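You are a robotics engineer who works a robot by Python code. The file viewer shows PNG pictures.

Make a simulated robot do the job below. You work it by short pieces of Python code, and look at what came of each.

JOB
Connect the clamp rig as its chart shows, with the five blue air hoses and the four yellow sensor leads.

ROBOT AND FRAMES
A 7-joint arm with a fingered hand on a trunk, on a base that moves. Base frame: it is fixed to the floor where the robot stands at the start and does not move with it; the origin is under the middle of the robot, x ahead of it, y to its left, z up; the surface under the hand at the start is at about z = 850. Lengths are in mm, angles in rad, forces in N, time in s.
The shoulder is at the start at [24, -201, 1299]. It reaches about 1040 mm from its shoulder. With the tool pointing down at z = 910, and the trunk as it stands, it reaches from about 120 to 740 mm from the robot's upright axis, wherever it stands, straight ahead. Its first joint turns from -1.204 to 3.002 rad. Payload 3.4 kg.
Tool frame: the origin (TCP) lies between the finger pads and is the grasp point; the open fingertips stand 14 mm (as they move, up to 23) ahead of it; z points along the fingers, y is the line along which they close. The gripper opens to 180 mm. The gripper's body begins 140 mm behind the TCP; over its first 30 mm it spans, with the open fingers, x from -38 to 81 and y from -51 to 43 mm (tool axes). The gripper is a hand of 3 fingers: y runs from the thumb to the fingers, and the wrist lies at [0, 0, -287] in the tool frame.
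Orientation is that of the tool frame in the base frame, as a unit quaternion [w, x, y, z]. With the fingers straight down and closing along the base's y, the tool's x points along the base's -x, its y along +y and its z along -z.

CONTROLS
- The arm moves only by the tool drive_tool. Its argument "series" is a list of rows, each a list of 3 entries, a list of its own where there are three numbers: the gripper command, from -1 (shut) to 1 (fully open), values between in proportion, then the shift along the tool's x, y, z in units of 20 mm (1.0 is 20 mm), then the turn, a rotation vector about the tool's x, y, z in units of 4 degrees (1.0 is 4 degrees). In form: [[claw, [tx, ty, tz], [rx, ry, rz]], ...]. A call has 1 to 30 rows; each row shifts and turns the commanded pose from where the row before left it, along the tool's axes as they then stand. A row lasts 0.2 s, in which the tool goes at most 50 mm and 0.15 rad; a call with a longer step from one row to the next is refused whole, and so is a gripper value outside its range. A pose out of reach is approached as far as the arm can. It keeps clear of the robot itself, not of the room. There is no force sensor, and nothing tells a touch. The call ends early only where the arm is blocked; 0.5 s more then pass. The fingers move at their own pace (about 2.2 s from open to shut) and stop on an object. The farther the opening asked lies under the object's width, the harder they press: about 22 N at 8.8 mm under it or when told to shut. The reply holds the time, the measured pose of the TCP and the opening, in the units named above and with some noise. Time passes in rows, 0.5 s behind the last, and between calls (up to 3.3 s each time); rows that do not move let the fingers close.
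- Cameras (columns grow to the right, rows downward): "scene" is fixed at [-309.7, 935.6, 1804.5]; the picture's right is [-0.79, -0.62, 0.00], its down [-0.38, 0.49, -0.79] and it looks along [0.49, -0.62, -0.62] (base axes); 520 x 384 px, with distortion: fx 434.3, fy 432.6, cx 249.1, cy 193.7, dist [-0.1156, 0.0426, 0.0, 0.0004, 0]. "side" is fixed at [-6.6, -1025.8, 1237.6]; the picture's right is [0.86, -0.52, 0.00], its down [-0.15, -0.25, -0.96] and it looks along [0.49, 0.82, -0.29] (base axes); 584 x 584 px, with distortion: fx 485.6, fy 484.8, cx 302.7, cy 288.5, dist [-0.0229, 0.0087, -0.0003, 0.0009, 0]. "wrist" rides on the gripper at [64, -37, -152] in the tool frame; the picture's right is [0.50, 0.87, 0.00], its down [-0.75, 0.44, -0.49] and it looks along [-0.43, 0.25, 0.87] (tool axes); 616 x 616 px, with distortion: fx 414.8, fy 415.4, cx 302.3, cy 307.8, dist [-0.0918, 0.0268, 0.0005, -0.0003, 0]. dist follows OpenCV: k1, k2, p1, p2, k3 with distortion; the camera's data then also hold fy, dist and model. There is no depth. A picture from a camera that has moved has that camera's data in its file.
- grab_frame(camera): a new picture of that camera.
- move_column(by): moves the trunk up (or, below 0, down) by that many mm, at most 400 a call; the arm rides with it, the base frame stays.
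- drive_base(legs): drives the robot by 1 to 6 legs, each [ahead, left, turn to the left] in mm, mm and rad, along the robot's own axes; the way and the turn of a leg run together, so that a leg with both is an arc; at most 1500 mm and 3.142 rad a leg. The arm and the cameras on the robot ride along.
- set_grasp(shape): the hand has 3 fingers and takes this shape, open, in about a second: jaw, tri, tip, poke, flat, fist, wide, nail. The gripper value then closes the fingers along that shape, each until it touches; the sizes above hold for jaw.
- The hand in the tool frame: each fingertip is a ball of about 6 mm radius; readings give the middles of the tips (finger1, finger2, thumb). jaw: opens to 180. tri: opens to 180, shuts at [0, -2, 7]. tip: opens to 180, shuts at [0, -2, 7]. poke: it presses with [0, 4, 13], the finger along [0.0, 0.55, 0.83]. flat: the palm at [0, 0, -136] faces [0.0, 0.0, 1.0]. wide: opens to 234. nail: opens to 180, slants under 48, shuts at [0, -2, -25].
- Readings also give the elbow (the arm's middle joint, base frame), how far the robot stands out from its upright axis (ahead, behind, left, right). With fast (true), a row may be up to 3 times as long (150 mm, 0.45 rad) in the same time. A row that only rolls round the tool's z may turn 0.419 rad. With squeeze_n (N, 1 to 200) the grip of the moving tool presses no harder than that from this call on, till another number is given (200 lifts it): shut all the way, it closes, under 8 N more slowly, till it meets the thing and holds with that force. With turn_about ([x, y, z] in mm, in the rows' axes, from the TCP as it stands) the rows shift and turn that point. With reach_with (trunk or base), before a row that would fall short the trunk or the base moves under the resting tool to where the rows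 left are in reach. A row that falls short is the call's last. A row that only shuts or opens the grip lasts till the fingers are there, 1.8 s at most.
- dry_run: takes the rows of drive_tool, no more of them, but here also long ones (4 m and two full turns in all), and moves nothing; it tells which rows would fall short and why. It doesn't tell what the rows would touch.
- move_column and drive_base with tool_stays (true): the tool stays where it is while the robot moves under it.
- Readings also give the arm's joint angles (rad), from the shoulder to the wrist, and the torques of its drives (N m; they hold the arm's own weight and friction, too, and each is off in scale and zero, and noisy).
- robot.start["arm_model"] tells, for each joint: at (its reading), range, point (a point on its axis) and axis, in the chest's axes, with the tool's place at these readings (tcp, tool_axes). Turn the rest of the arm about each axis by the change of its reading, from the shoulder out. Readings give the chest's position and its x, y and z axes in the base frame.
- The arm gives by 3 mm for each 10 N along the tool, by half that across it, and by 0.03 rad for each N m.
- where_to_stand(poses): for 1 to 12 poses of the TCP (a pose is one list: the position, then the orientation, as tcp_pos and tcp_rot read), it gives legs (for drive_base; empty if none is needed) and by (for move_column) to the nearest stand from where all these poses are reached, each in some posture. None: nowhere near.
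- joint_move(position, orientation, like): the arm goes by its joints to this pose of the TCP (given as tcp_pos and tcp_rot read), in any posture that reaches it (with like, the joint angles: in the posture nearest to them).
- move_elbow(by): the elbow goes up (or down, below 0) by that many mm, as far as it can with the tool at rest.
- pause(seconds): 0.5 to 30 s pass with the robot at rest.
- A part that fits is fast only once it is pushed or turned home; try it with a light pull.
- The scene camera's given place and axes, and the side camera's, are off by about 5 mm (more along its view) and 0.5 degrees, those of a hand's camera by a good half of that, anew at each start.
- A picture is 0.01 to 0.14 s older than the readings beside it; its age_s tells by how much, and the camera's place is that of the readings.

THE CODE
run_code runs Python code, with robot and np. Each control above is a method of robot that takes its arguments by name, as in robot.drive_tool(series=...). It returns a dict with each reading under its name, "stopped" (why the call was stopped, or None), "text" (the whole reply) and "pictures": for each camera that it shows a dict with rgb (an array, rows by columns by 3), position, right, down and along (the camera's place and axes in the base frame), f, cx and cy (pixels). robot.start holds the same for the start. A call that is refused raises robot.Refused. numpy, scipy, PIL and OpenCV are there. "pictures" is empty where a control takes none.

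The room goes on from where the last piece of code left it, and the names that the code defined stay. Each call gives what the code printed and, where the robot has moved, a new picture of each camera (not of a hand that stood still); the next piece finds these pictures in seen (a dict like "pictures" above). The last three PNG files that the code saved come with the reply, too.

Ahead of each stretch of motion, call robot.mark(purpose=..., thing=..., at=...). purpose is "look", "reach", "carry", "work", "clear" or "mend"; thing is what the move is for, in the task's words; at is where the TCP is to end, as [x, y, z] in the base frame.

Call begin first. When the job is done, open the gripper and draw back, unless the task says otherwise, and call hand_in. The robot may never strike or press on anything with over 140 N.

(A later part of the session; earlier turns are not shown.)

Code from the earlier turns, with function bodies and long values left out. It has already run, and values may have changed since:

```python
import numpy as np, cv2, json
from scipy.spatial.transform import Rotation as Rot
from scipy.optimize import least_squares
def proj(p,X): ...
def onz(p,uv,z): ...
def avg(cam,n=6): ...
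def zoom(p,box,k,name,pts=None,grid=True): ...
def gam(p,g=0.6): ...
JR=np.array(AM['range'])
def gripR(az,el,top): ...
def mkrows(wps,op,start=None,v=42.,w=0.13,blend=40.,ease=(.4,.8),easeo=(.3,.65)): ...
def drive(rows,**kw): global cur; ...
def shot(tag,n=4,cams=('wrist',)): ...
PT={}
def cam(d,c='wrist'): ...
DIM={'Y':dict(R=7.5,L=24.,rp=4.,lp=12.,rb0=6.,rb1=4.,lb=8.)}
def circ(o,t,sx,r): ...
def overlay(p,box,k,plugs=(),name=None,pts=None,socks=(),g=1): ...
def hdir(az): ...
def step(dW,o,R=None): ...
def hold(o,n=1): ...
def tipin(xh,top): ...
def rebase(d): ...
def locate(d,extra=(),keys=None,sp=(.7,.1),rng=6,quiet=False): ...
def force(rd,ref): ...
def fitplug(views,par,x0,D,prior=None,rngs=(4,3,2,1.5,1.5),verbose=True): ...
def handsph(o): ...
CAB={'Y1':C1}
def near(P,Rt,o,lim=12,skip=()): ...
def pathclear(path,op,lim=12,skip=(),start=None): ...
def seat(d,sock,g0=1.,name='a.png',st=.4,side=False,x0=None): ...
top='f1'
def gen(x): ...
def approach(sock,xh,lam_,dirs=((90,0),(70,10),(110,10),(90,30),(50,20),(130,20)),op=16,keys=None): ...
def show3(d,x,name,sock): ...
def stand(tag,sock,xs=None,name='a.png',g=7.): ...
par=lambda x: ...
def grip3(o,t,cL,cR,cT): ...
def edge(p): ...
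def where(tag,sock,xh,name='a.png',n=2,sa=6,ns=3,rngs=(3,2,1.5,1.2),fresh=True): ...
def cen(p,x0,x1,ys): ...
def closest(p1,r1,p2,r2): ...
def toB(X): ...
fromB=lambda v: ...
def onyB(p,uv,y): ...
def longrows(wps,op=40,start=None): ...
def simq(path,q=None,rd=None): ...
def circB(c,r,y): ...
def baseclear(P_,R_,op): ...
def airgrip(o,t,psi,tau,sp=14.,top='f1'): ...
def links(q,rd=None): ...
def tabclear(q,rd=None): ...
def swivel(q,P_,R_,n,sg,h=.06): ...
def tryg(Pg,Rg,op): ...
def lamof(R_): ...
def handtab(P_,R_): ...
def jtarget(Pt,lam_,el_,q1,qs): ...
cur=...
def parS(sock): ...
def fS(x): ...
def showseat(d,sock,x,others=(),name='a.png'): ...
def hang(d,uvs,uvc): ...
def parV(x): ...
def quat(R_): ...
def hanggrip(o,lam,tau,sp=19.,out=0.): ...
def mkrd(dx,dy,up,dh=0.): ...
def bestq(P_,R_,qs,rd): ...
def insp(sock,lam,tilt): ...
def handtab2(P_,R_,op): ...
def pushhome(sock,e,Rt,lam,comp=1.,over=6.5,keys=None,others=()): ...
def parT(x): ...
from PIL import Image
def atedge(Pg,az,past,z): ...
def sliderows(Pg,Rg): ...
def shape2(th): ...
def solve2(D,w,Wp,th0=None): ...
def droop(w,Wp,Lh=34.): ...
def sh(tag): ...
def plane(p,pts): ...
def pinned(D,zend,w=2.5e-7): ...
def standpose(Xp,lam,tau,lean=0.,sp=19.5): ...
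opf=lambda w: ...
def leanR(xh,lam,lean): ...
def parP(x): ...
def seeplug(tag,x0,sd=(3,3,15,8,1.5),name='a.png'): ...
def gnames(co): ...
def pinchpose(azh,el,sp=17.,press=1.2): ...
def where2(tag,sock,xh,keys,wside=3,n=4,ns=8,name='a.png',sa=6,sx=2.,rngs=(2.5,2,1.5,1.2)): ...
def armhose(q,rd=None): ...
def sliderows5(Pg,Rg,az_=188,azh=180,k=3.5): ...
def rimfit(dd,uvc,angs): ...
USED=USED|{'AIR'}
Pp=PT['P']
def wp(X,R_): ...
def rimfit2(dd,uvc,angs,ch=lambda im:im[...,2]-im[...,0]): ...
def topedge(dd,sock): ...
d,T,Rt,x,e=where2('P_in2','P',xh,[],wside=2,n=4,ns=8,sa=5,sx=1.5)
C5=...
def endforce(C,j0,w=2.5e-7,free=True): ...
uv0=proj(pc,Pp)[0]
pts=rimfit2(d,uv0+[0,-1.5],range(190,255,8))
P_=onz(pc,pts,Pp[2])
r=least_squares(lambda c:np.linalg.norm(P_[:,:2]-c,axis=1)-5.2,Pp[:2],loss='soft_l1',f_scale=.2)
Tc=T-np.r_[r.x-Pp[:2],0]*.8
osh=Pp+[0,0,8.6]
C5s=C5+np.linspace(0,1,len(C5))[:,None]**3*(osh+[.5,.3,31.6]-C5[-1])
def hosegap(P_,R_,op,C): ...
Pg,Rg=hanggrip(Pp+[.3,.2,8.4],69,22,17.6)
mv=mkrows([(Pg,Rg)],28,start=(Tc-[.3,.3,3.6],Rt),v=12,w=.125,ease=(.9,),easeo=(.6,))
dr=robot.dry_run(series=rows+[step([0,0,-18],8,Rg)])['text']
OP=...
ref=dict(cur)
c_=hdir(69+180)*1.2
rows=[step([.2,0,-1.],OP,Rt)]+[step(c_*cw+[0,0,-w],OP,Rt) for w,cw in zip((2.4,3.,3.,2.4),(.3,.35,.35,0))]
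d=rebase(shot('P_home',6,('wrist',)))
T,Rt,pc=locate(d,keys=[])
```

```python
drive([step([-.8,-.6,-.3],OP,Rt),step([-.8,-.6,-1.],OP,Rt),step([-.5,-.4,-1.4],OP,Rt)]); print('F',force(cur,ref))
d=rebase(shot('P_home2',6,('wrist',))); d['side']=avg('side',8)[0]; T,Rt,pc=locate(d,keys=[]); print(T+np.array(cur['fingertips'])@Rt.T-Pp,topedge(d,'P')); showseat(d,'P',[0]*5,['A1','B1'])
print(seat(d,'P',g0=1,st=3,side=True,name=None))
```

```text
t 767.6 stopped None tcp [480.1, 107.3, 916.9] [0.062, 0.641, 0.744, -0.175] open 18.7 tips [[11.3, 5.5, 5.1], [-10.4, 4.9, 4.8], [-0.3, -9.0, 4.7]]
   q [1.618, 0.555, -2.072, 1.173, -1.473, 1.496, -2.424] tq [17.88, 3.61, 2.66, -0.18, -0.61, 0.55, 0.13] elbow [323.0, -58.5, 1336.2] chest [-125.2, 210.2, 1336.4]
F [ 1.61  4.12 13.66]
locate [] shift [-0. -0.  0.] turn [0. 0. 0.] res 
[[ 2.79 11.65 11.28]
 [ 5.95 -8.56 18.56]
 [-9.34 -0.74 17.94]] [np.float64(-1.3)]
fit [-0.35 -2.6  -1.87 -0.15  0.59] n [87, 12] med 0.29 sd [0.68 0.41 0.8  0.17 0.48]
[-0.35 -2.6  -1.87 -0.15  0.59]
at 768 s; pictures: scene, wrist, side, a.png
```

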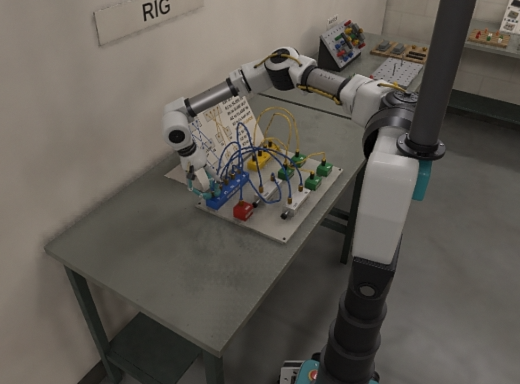

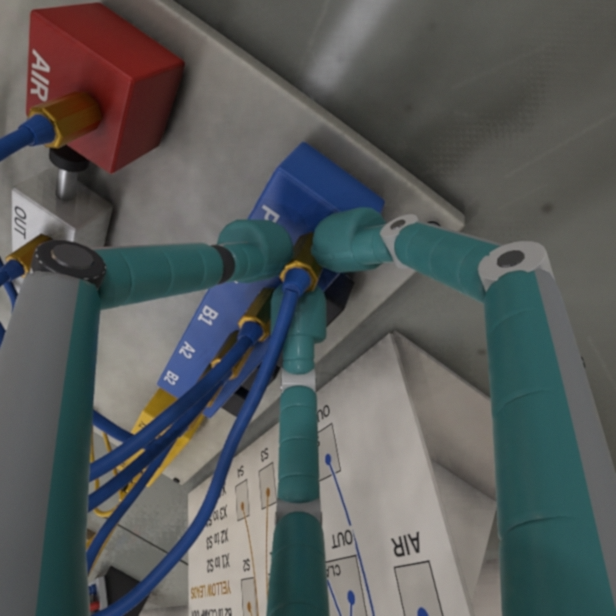

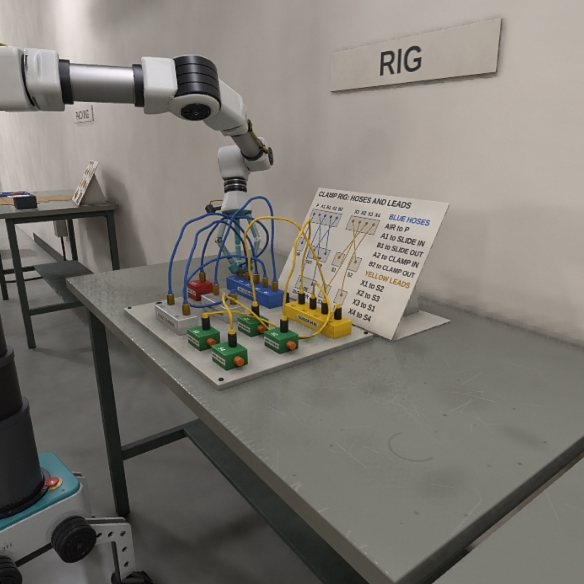

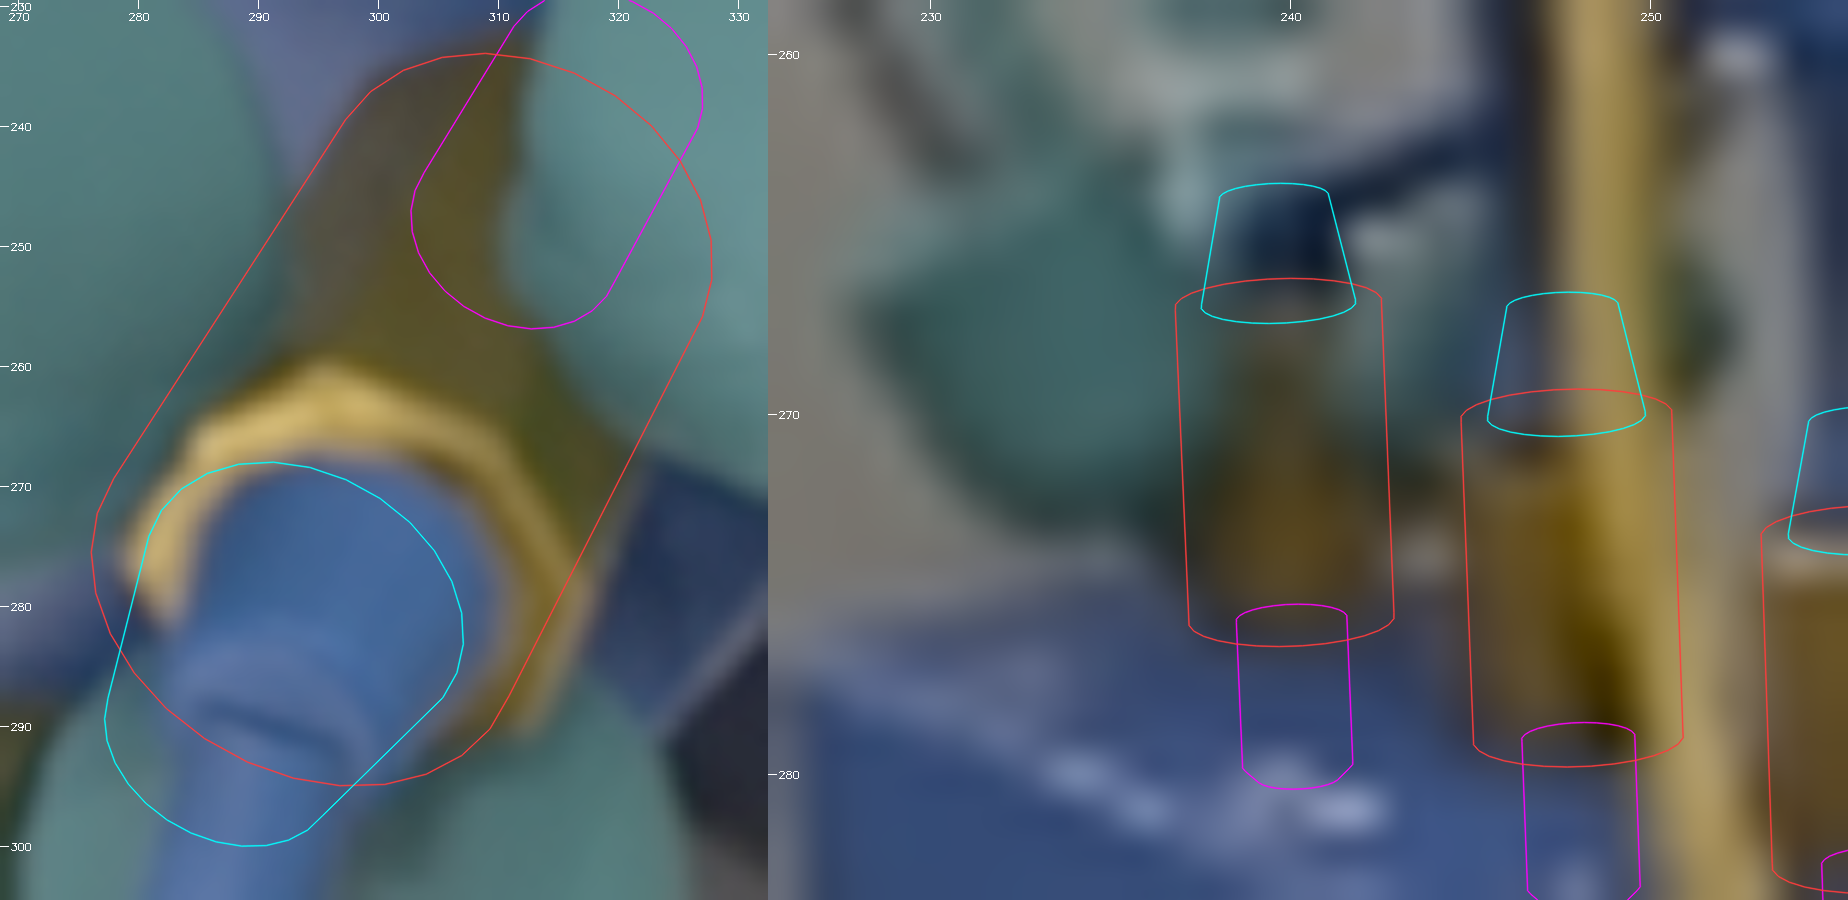

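```python
USED=USED|{'P'}
robot.mark(purpose='work',thing='blue hose plug in P, light pull test',at=[480,107,919])
drive([step([.6,1.1,5.5],OP,Rt),step([.3,.5,5.5],OP,Rt)]); print('F',force(cur,ref))
d=rebase(shot('P_pull',6,('wrist',))); d['side']=avg('side',8)[0]; d['scene']=avg('scene',8)[0]; T,Rt,pc=locate(d,keys=[]); print(T+np.array(cur['fingertips'])@Rt.T-Pp,topedge(d,'P')); showseat(d,'P',[0]*5,['A1','B1'])
print(seat(d,'P',g0=0,st=3,side=True,name=None))
ps,pc_=cam(d,'side'),cam(d,'scene')
Image.fromarray(np.hstack([zoom(gam(pc_,.65),(190,120,290,220),9,None),zoom(gam(ps,.8),(185,190,285,290),9,None)])).save('b.png')
```

```text
t 768.4 stopped None tcp [480.2, 107.2, 918.1] [0.061, 0.641, 0.745, -0.176] open 18.1 tips [[11.7, 5.3, 6.1], [-8.9, 5.7, 5.1], [-0.3, -9.0, 4.7]]
   q [1.646, 0.562, -2.079, 1.196, -1.461, 1.51, -2.417] tq [28.27, 2.96, 7.75, -1.23, -0.22, 2.37, 0.13] elbow [321.9, -62.1, 1331.9] chest [-121.5, 211.3, 1325.2]
F [ 1.11  3.76 -5.85]
locate [] shift [-0.  0.  0.] turn [0. 0. 0.] res 
[[ 1.87 11.3  11.97]
 [ 5.9  -7.54 19.34]
 [-9.86 -1.08 19.69]] [np.float64(-2.0)]
fit [-0.65 -3.28 -1.33 -0.76  0.43] n [91, 14] med 0.20 sd [0.69 0.39 0.8  0.16 0.48]
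[-0.65 -3.28 -1.33 -0.76  0.43]
at 768 s; pictures: scene, wrist, side, a.png, b.png
```

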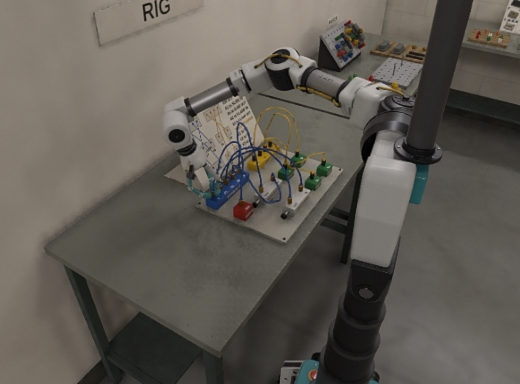

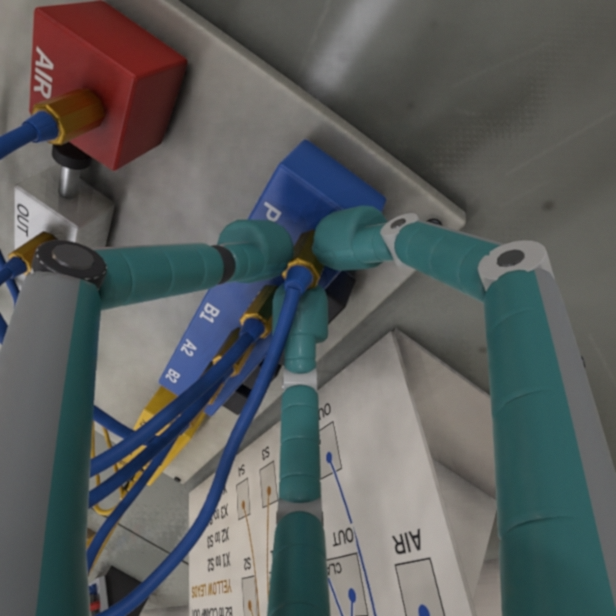

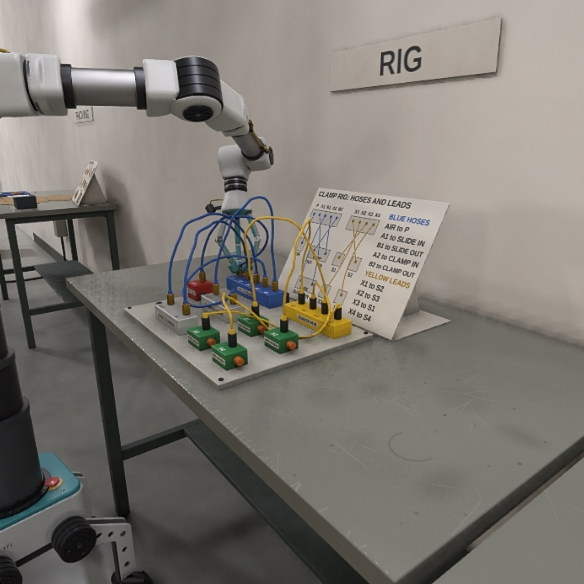

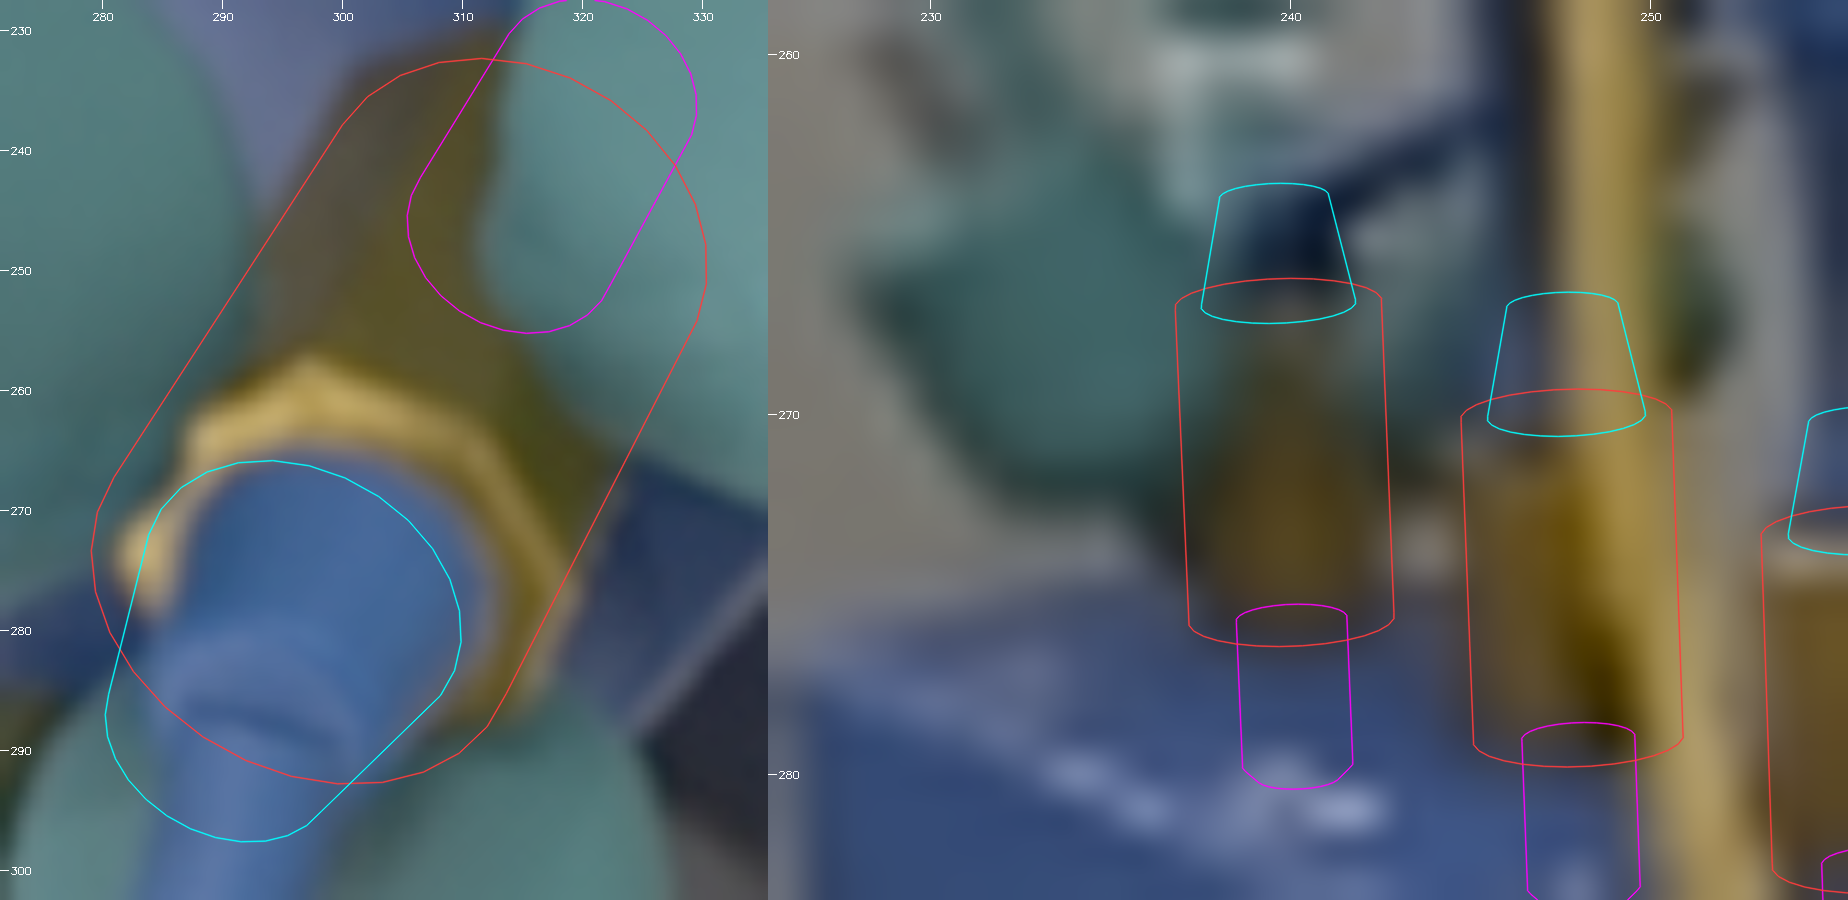

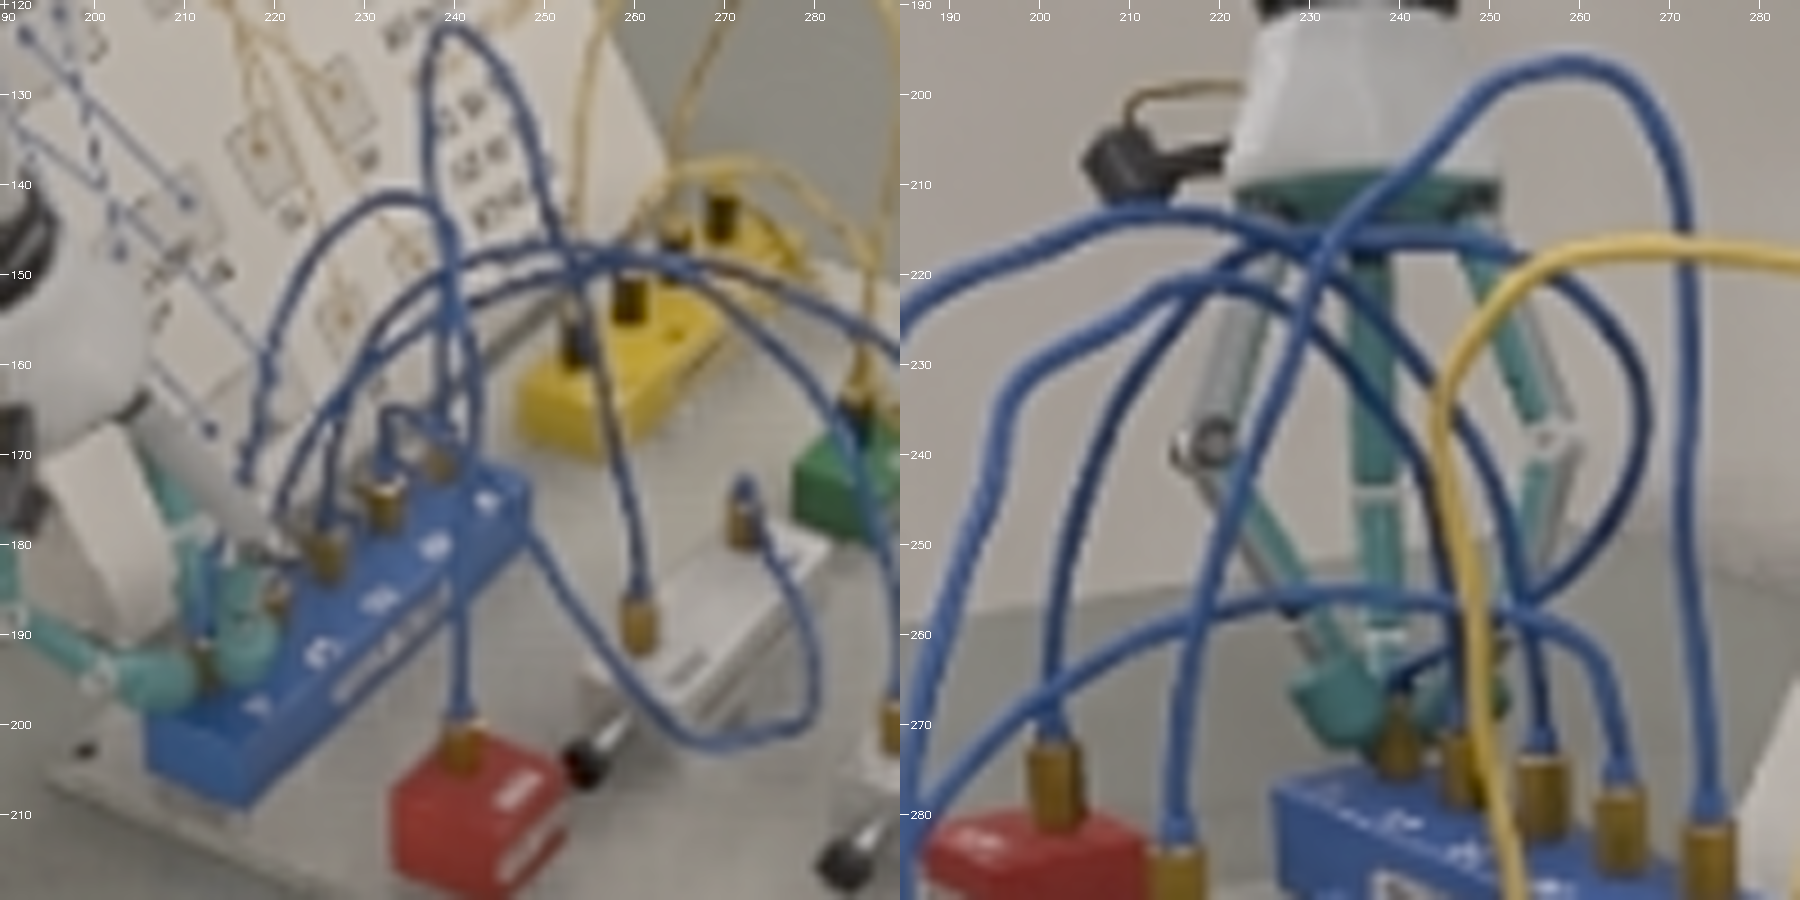

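```python
CAB['H5']=C5+np.linspace(0,1,len(C5))[:,None]**3*(Pp+[0,-1,31.6]-C5[-1])
T0_=T+[0,0,.5]; Re=gripR(62,116,top)
W=[(T0_+[12,34,14],Rt),((500,200,975),Rt),((470,285,1055),Re)]
opf=lambda w:float(np.interp(w,[0,.4,1],[34,34,180]))
rows=mkrows(W,opf,start=(T0_,Rt),v=[14,30,32],w=.1,blend=[15,40],ease=(.6,),easeo=(.35,.7)); print(len(rows),pathclear(mkrows.path,opf,30,start=(T0_,Rt)))
res=simq(mkrows.path); Q=np.array([a[0] for a in res]); print(round(max(a[1] for a in res),1),res[-1][0].round(2),np.minimum(Q-JR[:,0],JR[:,1]-Q).min(0).round(2),min(armhose(a[0])[1] for a in res),armhose(res[-1][0]),near(*mkrows.path[-1],180,250))
pre=[step([0,.6,-2.],OP,Rt)]+hold(34,1)
print(robot.dry_run(series=pre+rows)['text'])
```

```text
11 {'man': (2.7, 'f1d', 0), 'plugA1': (13.4, 'f2d', 0), 'plugP': (4.9, 'f2d', 1), '~H3': (18.7, 'f2d', 0), '~H5': (3.1, 'f2d', 0)}
0.0 [ 1.73  0.15 -1.99  0.79 -1.28  1.84 -2.33] [1.24 0.55 0.49 0.75 1.41 0.17 0.56] 131 ('H4', 230) {'table': (149.9, 'f1d'), 'plugP': (168.9, 'f2d'), '~H5': (170.0, 'f2d'), '~H3': (170.9, 'f2d'), 'man': (180.0, 'f2d'), '~H4': (181.0, 'f2d'), 'chart': (183.9, 'f2d'), 'plugA1': (192.4, 'f2d'), 'plate': (210.2, 'f2d'), '~H2': (218.3, 'f2d'), 'plugB1': (220.4, 'f2d'), 'plugAIR': (222.6, 'f2d'), 'air': (224.7, 'f2d'), '~H1': (229.6, 'f2d')}
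every row is in reach
fingertips at the last pose, as now bent (base frame): [[473.0, 294.0, 1043.0], [475.0, 275.0, 1052.0], [459.0, 284.0, 1052.0]]
at 768 s; pictures: scene, wrist, side
```

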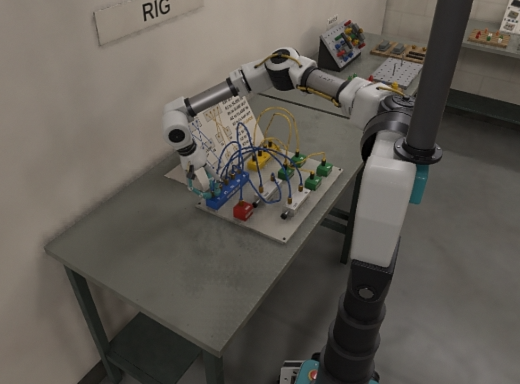

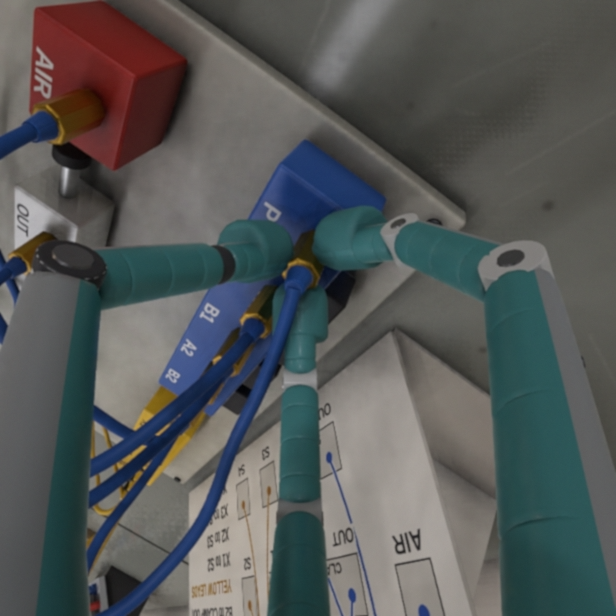

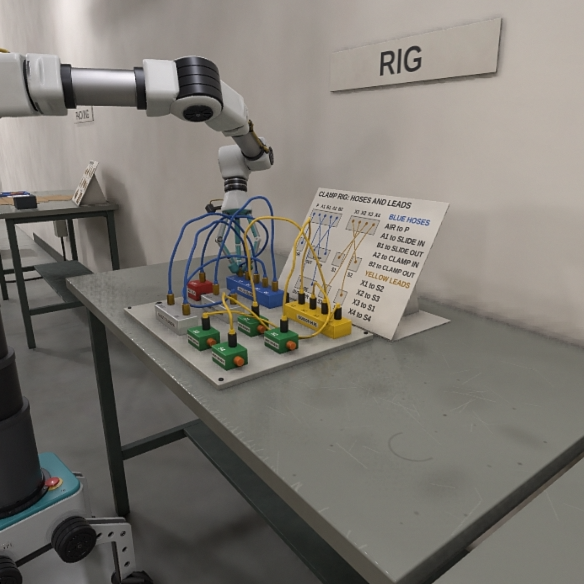

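```python
robot.mark(purpose='clear',thing='blue air hose plug at P; hand away from the rig',at=list(W[-1][0]))
drive(pre+rows+hold(180,1))
d=rebase(shot('final',6,('wrist',))); d['side']=avg('side',16)[0]; d['scene']=avg('scene',16)[0]
ps,pc_=cam(d,'side'),cam(d,'scene'); print(sorted(USED),len(USED))
zoom(gam(ps,.8),(150,185,375,385),8,'a.png'); zoom(gam(pc_,.65),(190,100,345,245),11,'b.png')
```

```text
t 772.4 stopped None tcp [469.1, 285.4, 1055.3] [0.064, 0.674, 0.703, -0.219] open 155.6 tips [[71.3, 41.3, 8.0], [-71.5, 41.9, 8.3], [-0.1, -82.7, 8.1]]
   q [1.716, 0.122, -1.969, 0.764, -1.307, 1.859, -2.334] tq [28.0, 0.49, 6.55, -1.49, 0.6, 0.22, 0.08] elbow [320.1, 112.2, 1366.8] chest [-120.6, 210.9, 1325.7]
['A1', 'A2', 'AIR', 'B1', 'B2', 'CIN', 'COUT', 'P', 'S1', 'S2', 'S3', 'S4', 'SIN', 'SOUT', 'X1', 'X2', 'X3', 'X4'] 18
at 773 s; pictures: scene, wrist, side, a.png, b.png
```

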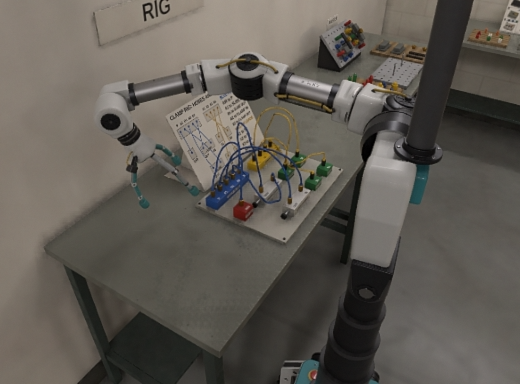

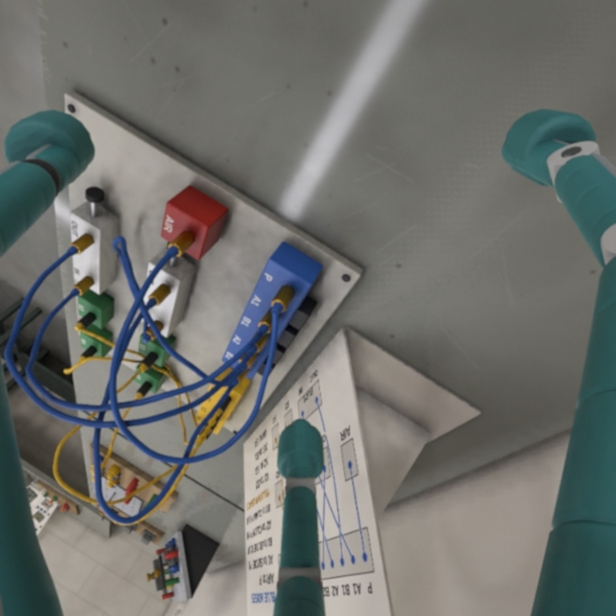

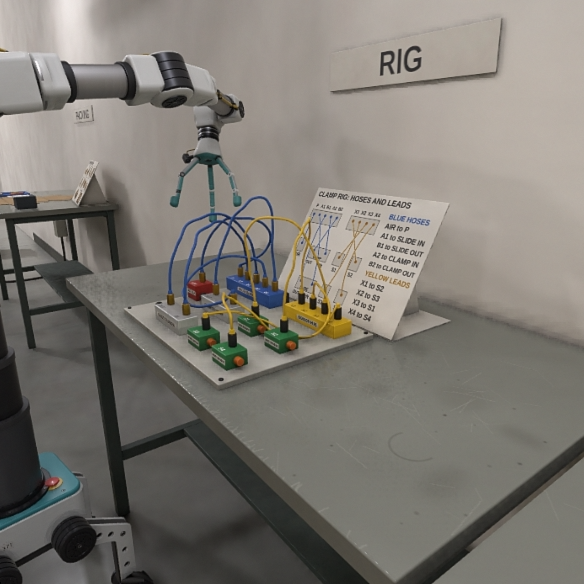

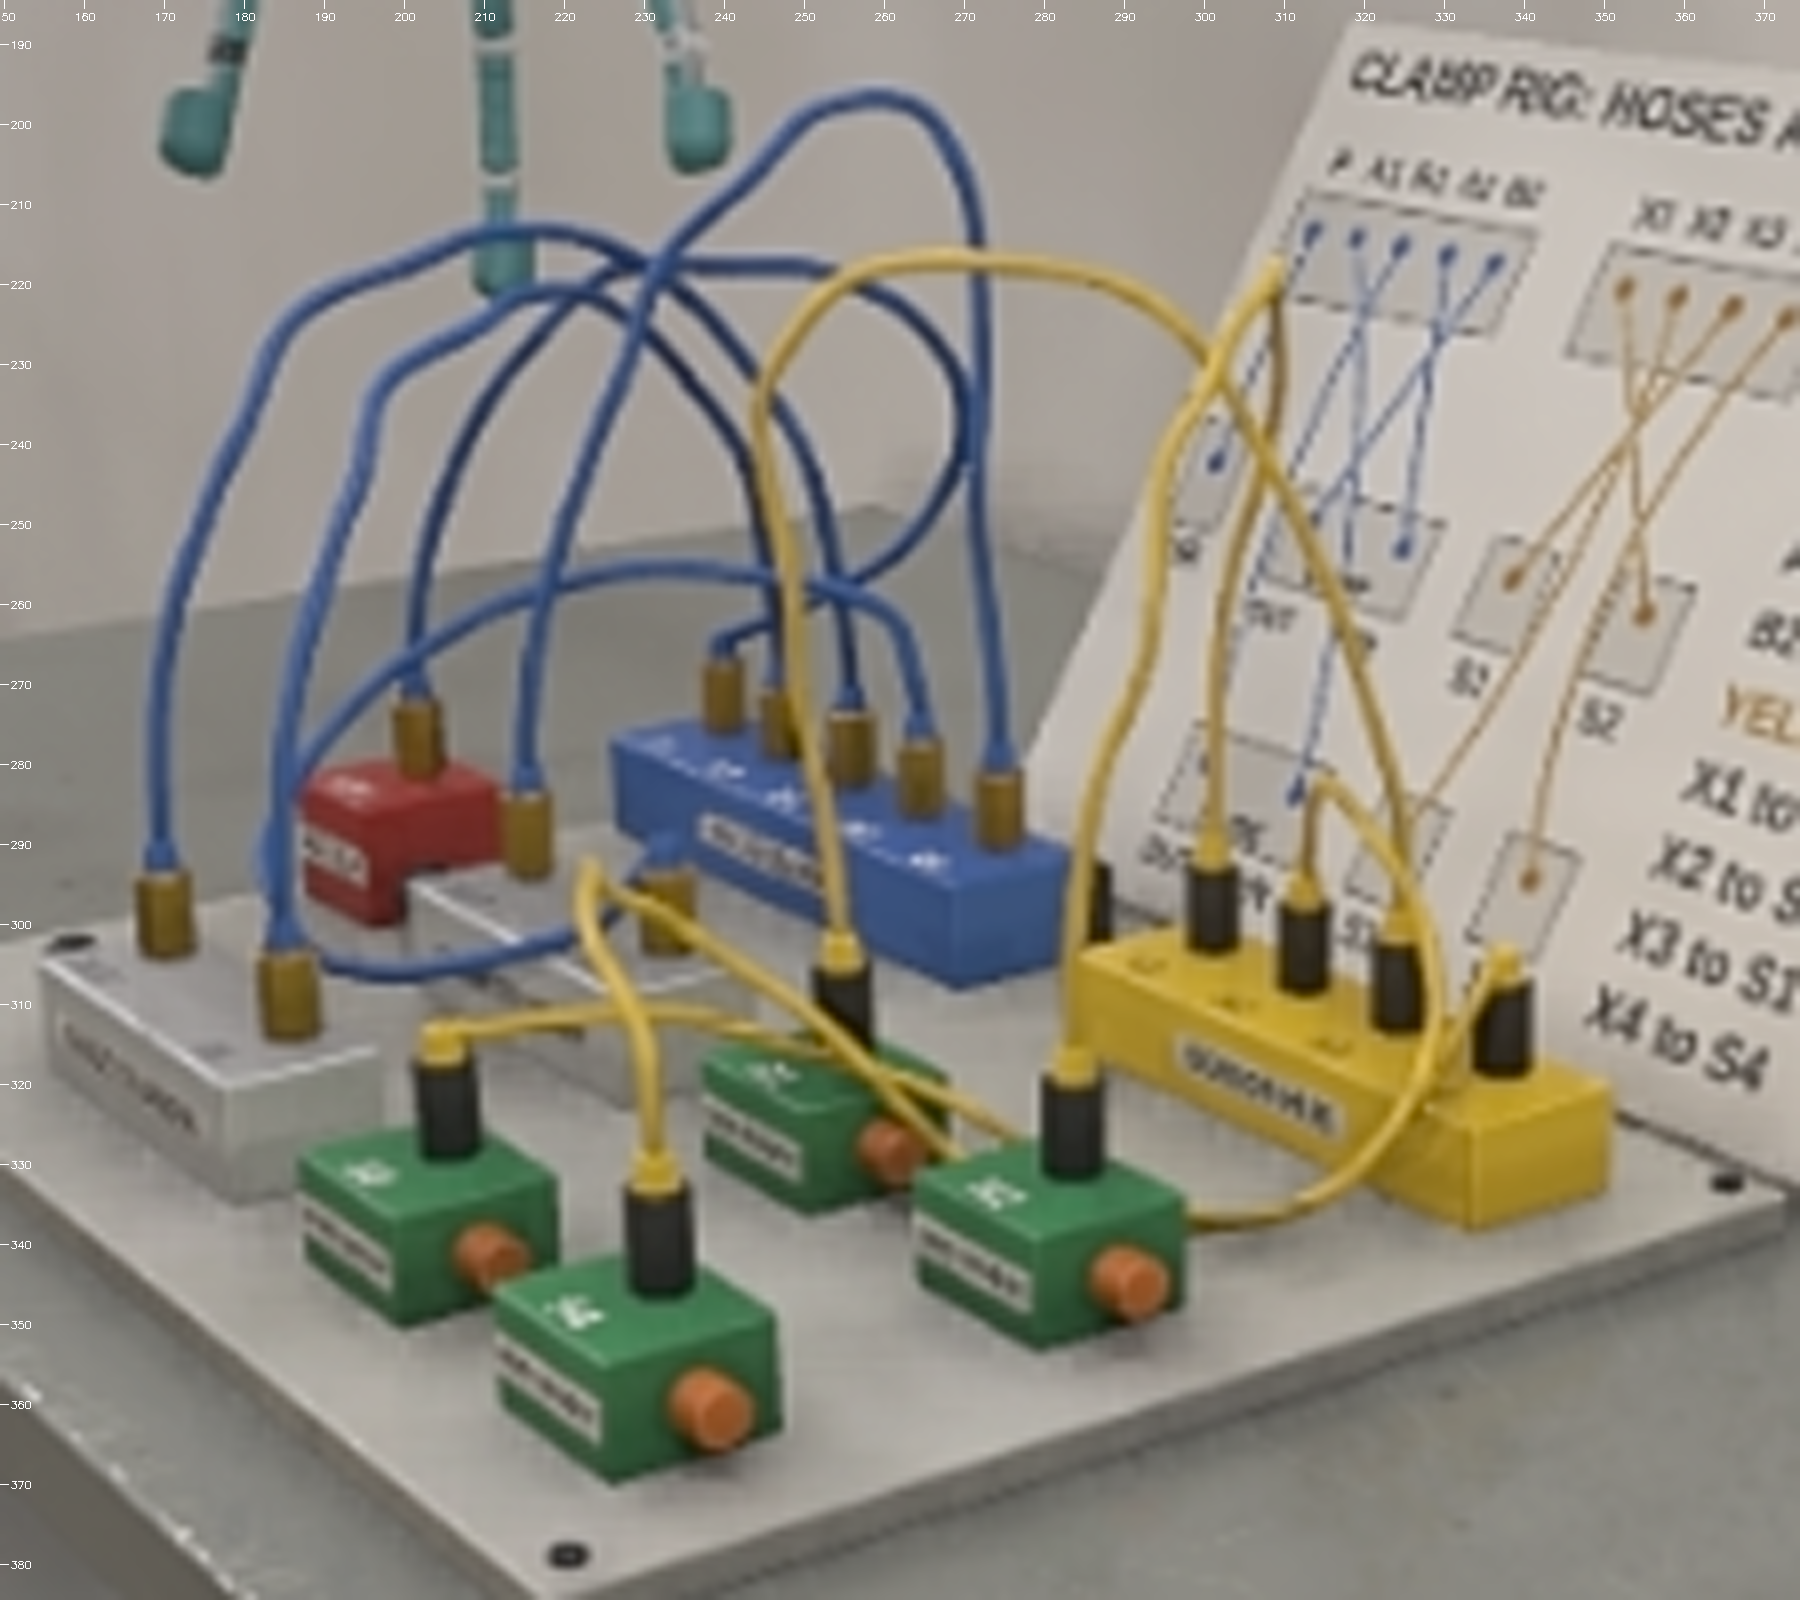

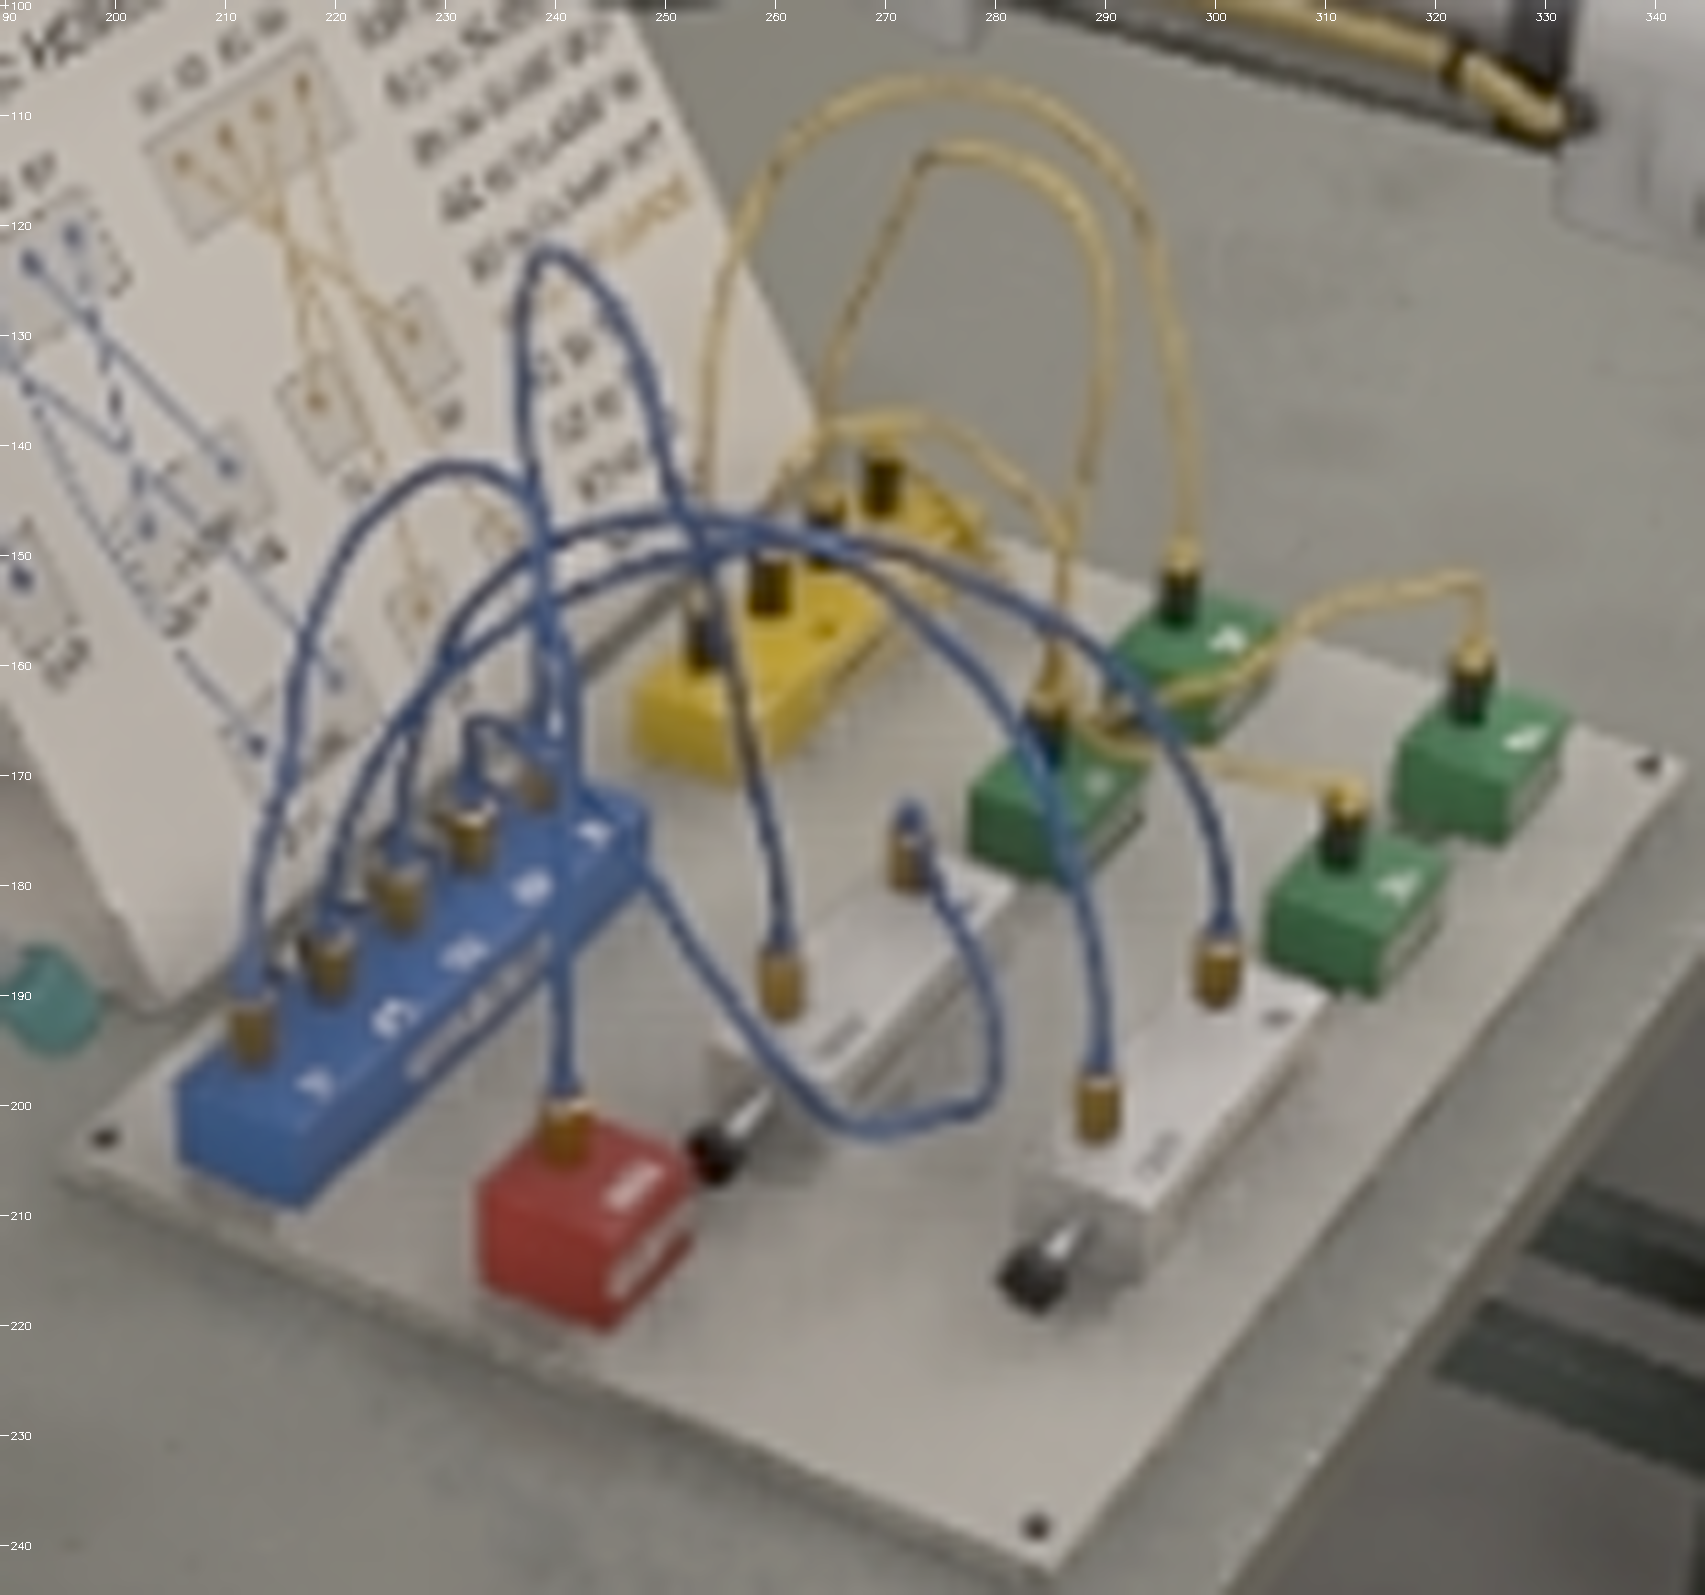

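```python
tiles=[]; keys=['AIR','P','A1','B1','A2','B2','SIN','SOUT','CIN','COUT','X1','X2','X3','X4','S1','S2','S3','S4']
for k in keys:
    D=DIM['Y' if k in('X1','X2','X3','X4','S1','S2','S3','S4') else 'B']
    xs=fitplug([ps,pc_],parS(k),[0,0,0,0,0],D,prior=lambda y:np.r_[y[1:3]/1.,y[3:5]/.4],rngs=(1.8,1.5,1.2),verbose=False); print(k,'gap %.1f'%xs[0],fitplug.n,end=' | ')
    c=proj(ps,PT[k]+[0,0,12])[0].round().astype(int); im=overlay(ps,(c[0]-8,c[1]-12,c[0]+9,c[1]+12),18,[(*parS(k)([0]*5),D)],g=.75).copy(); cv2.putText(im,k,(10,420),0,1,(255,255,255),2); tiles.append(im)
Image.fromarray(np.vstack([np.hstack(tiles[i:i+6]) for i in(0,6,12)])).save('a.png')
s0=robot.start['pictures']
df=[np.clip(np.abs(d[c]['rgb'].astype(float)-s0[c]['rgb'].astype(float))*3,0,255).astype(np.uint8) for c in('side','scene')]
Image.fromarray(np.hstack([s0['side']['rgb'],df[0],np.vstack([df[1],np.zeros((200,520,3),np.uint8)])])).save('b.png')
zoom(gam(ps,.8),(300,180,455,345),9,'c.png')
```

```text
AIR gap 0.2 [19, 17] | P gap 0.9 [24, 16] | A1 gap 0.6 [24, 14] | B1 gap 0.3 [25, 15] | A2 gap 0.1 [26, 11] | B2 gap 0.1 [28, 14] | SIN gap 0.1 [32, 16] | SOUT gap 0.3 [29, 16] | CIN gap -0.1 [26, 15] | COUT gap 1.8 [23, 18] | X1 gap 0.4 [28, 13] | X2 gap -0.3 [28, 10] | X3 gap 0.2 [31, 10] | X4 gap -0.1 [32, 13] | S1 gap 0.3 [25, 6] | S2 gap 0.1 [33, 14] | S3 gap 0.5 [35, 15] | S4 gap 0.2 [37, 14] |
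at 773 s; pictures: a.png, b.png, c.png
```

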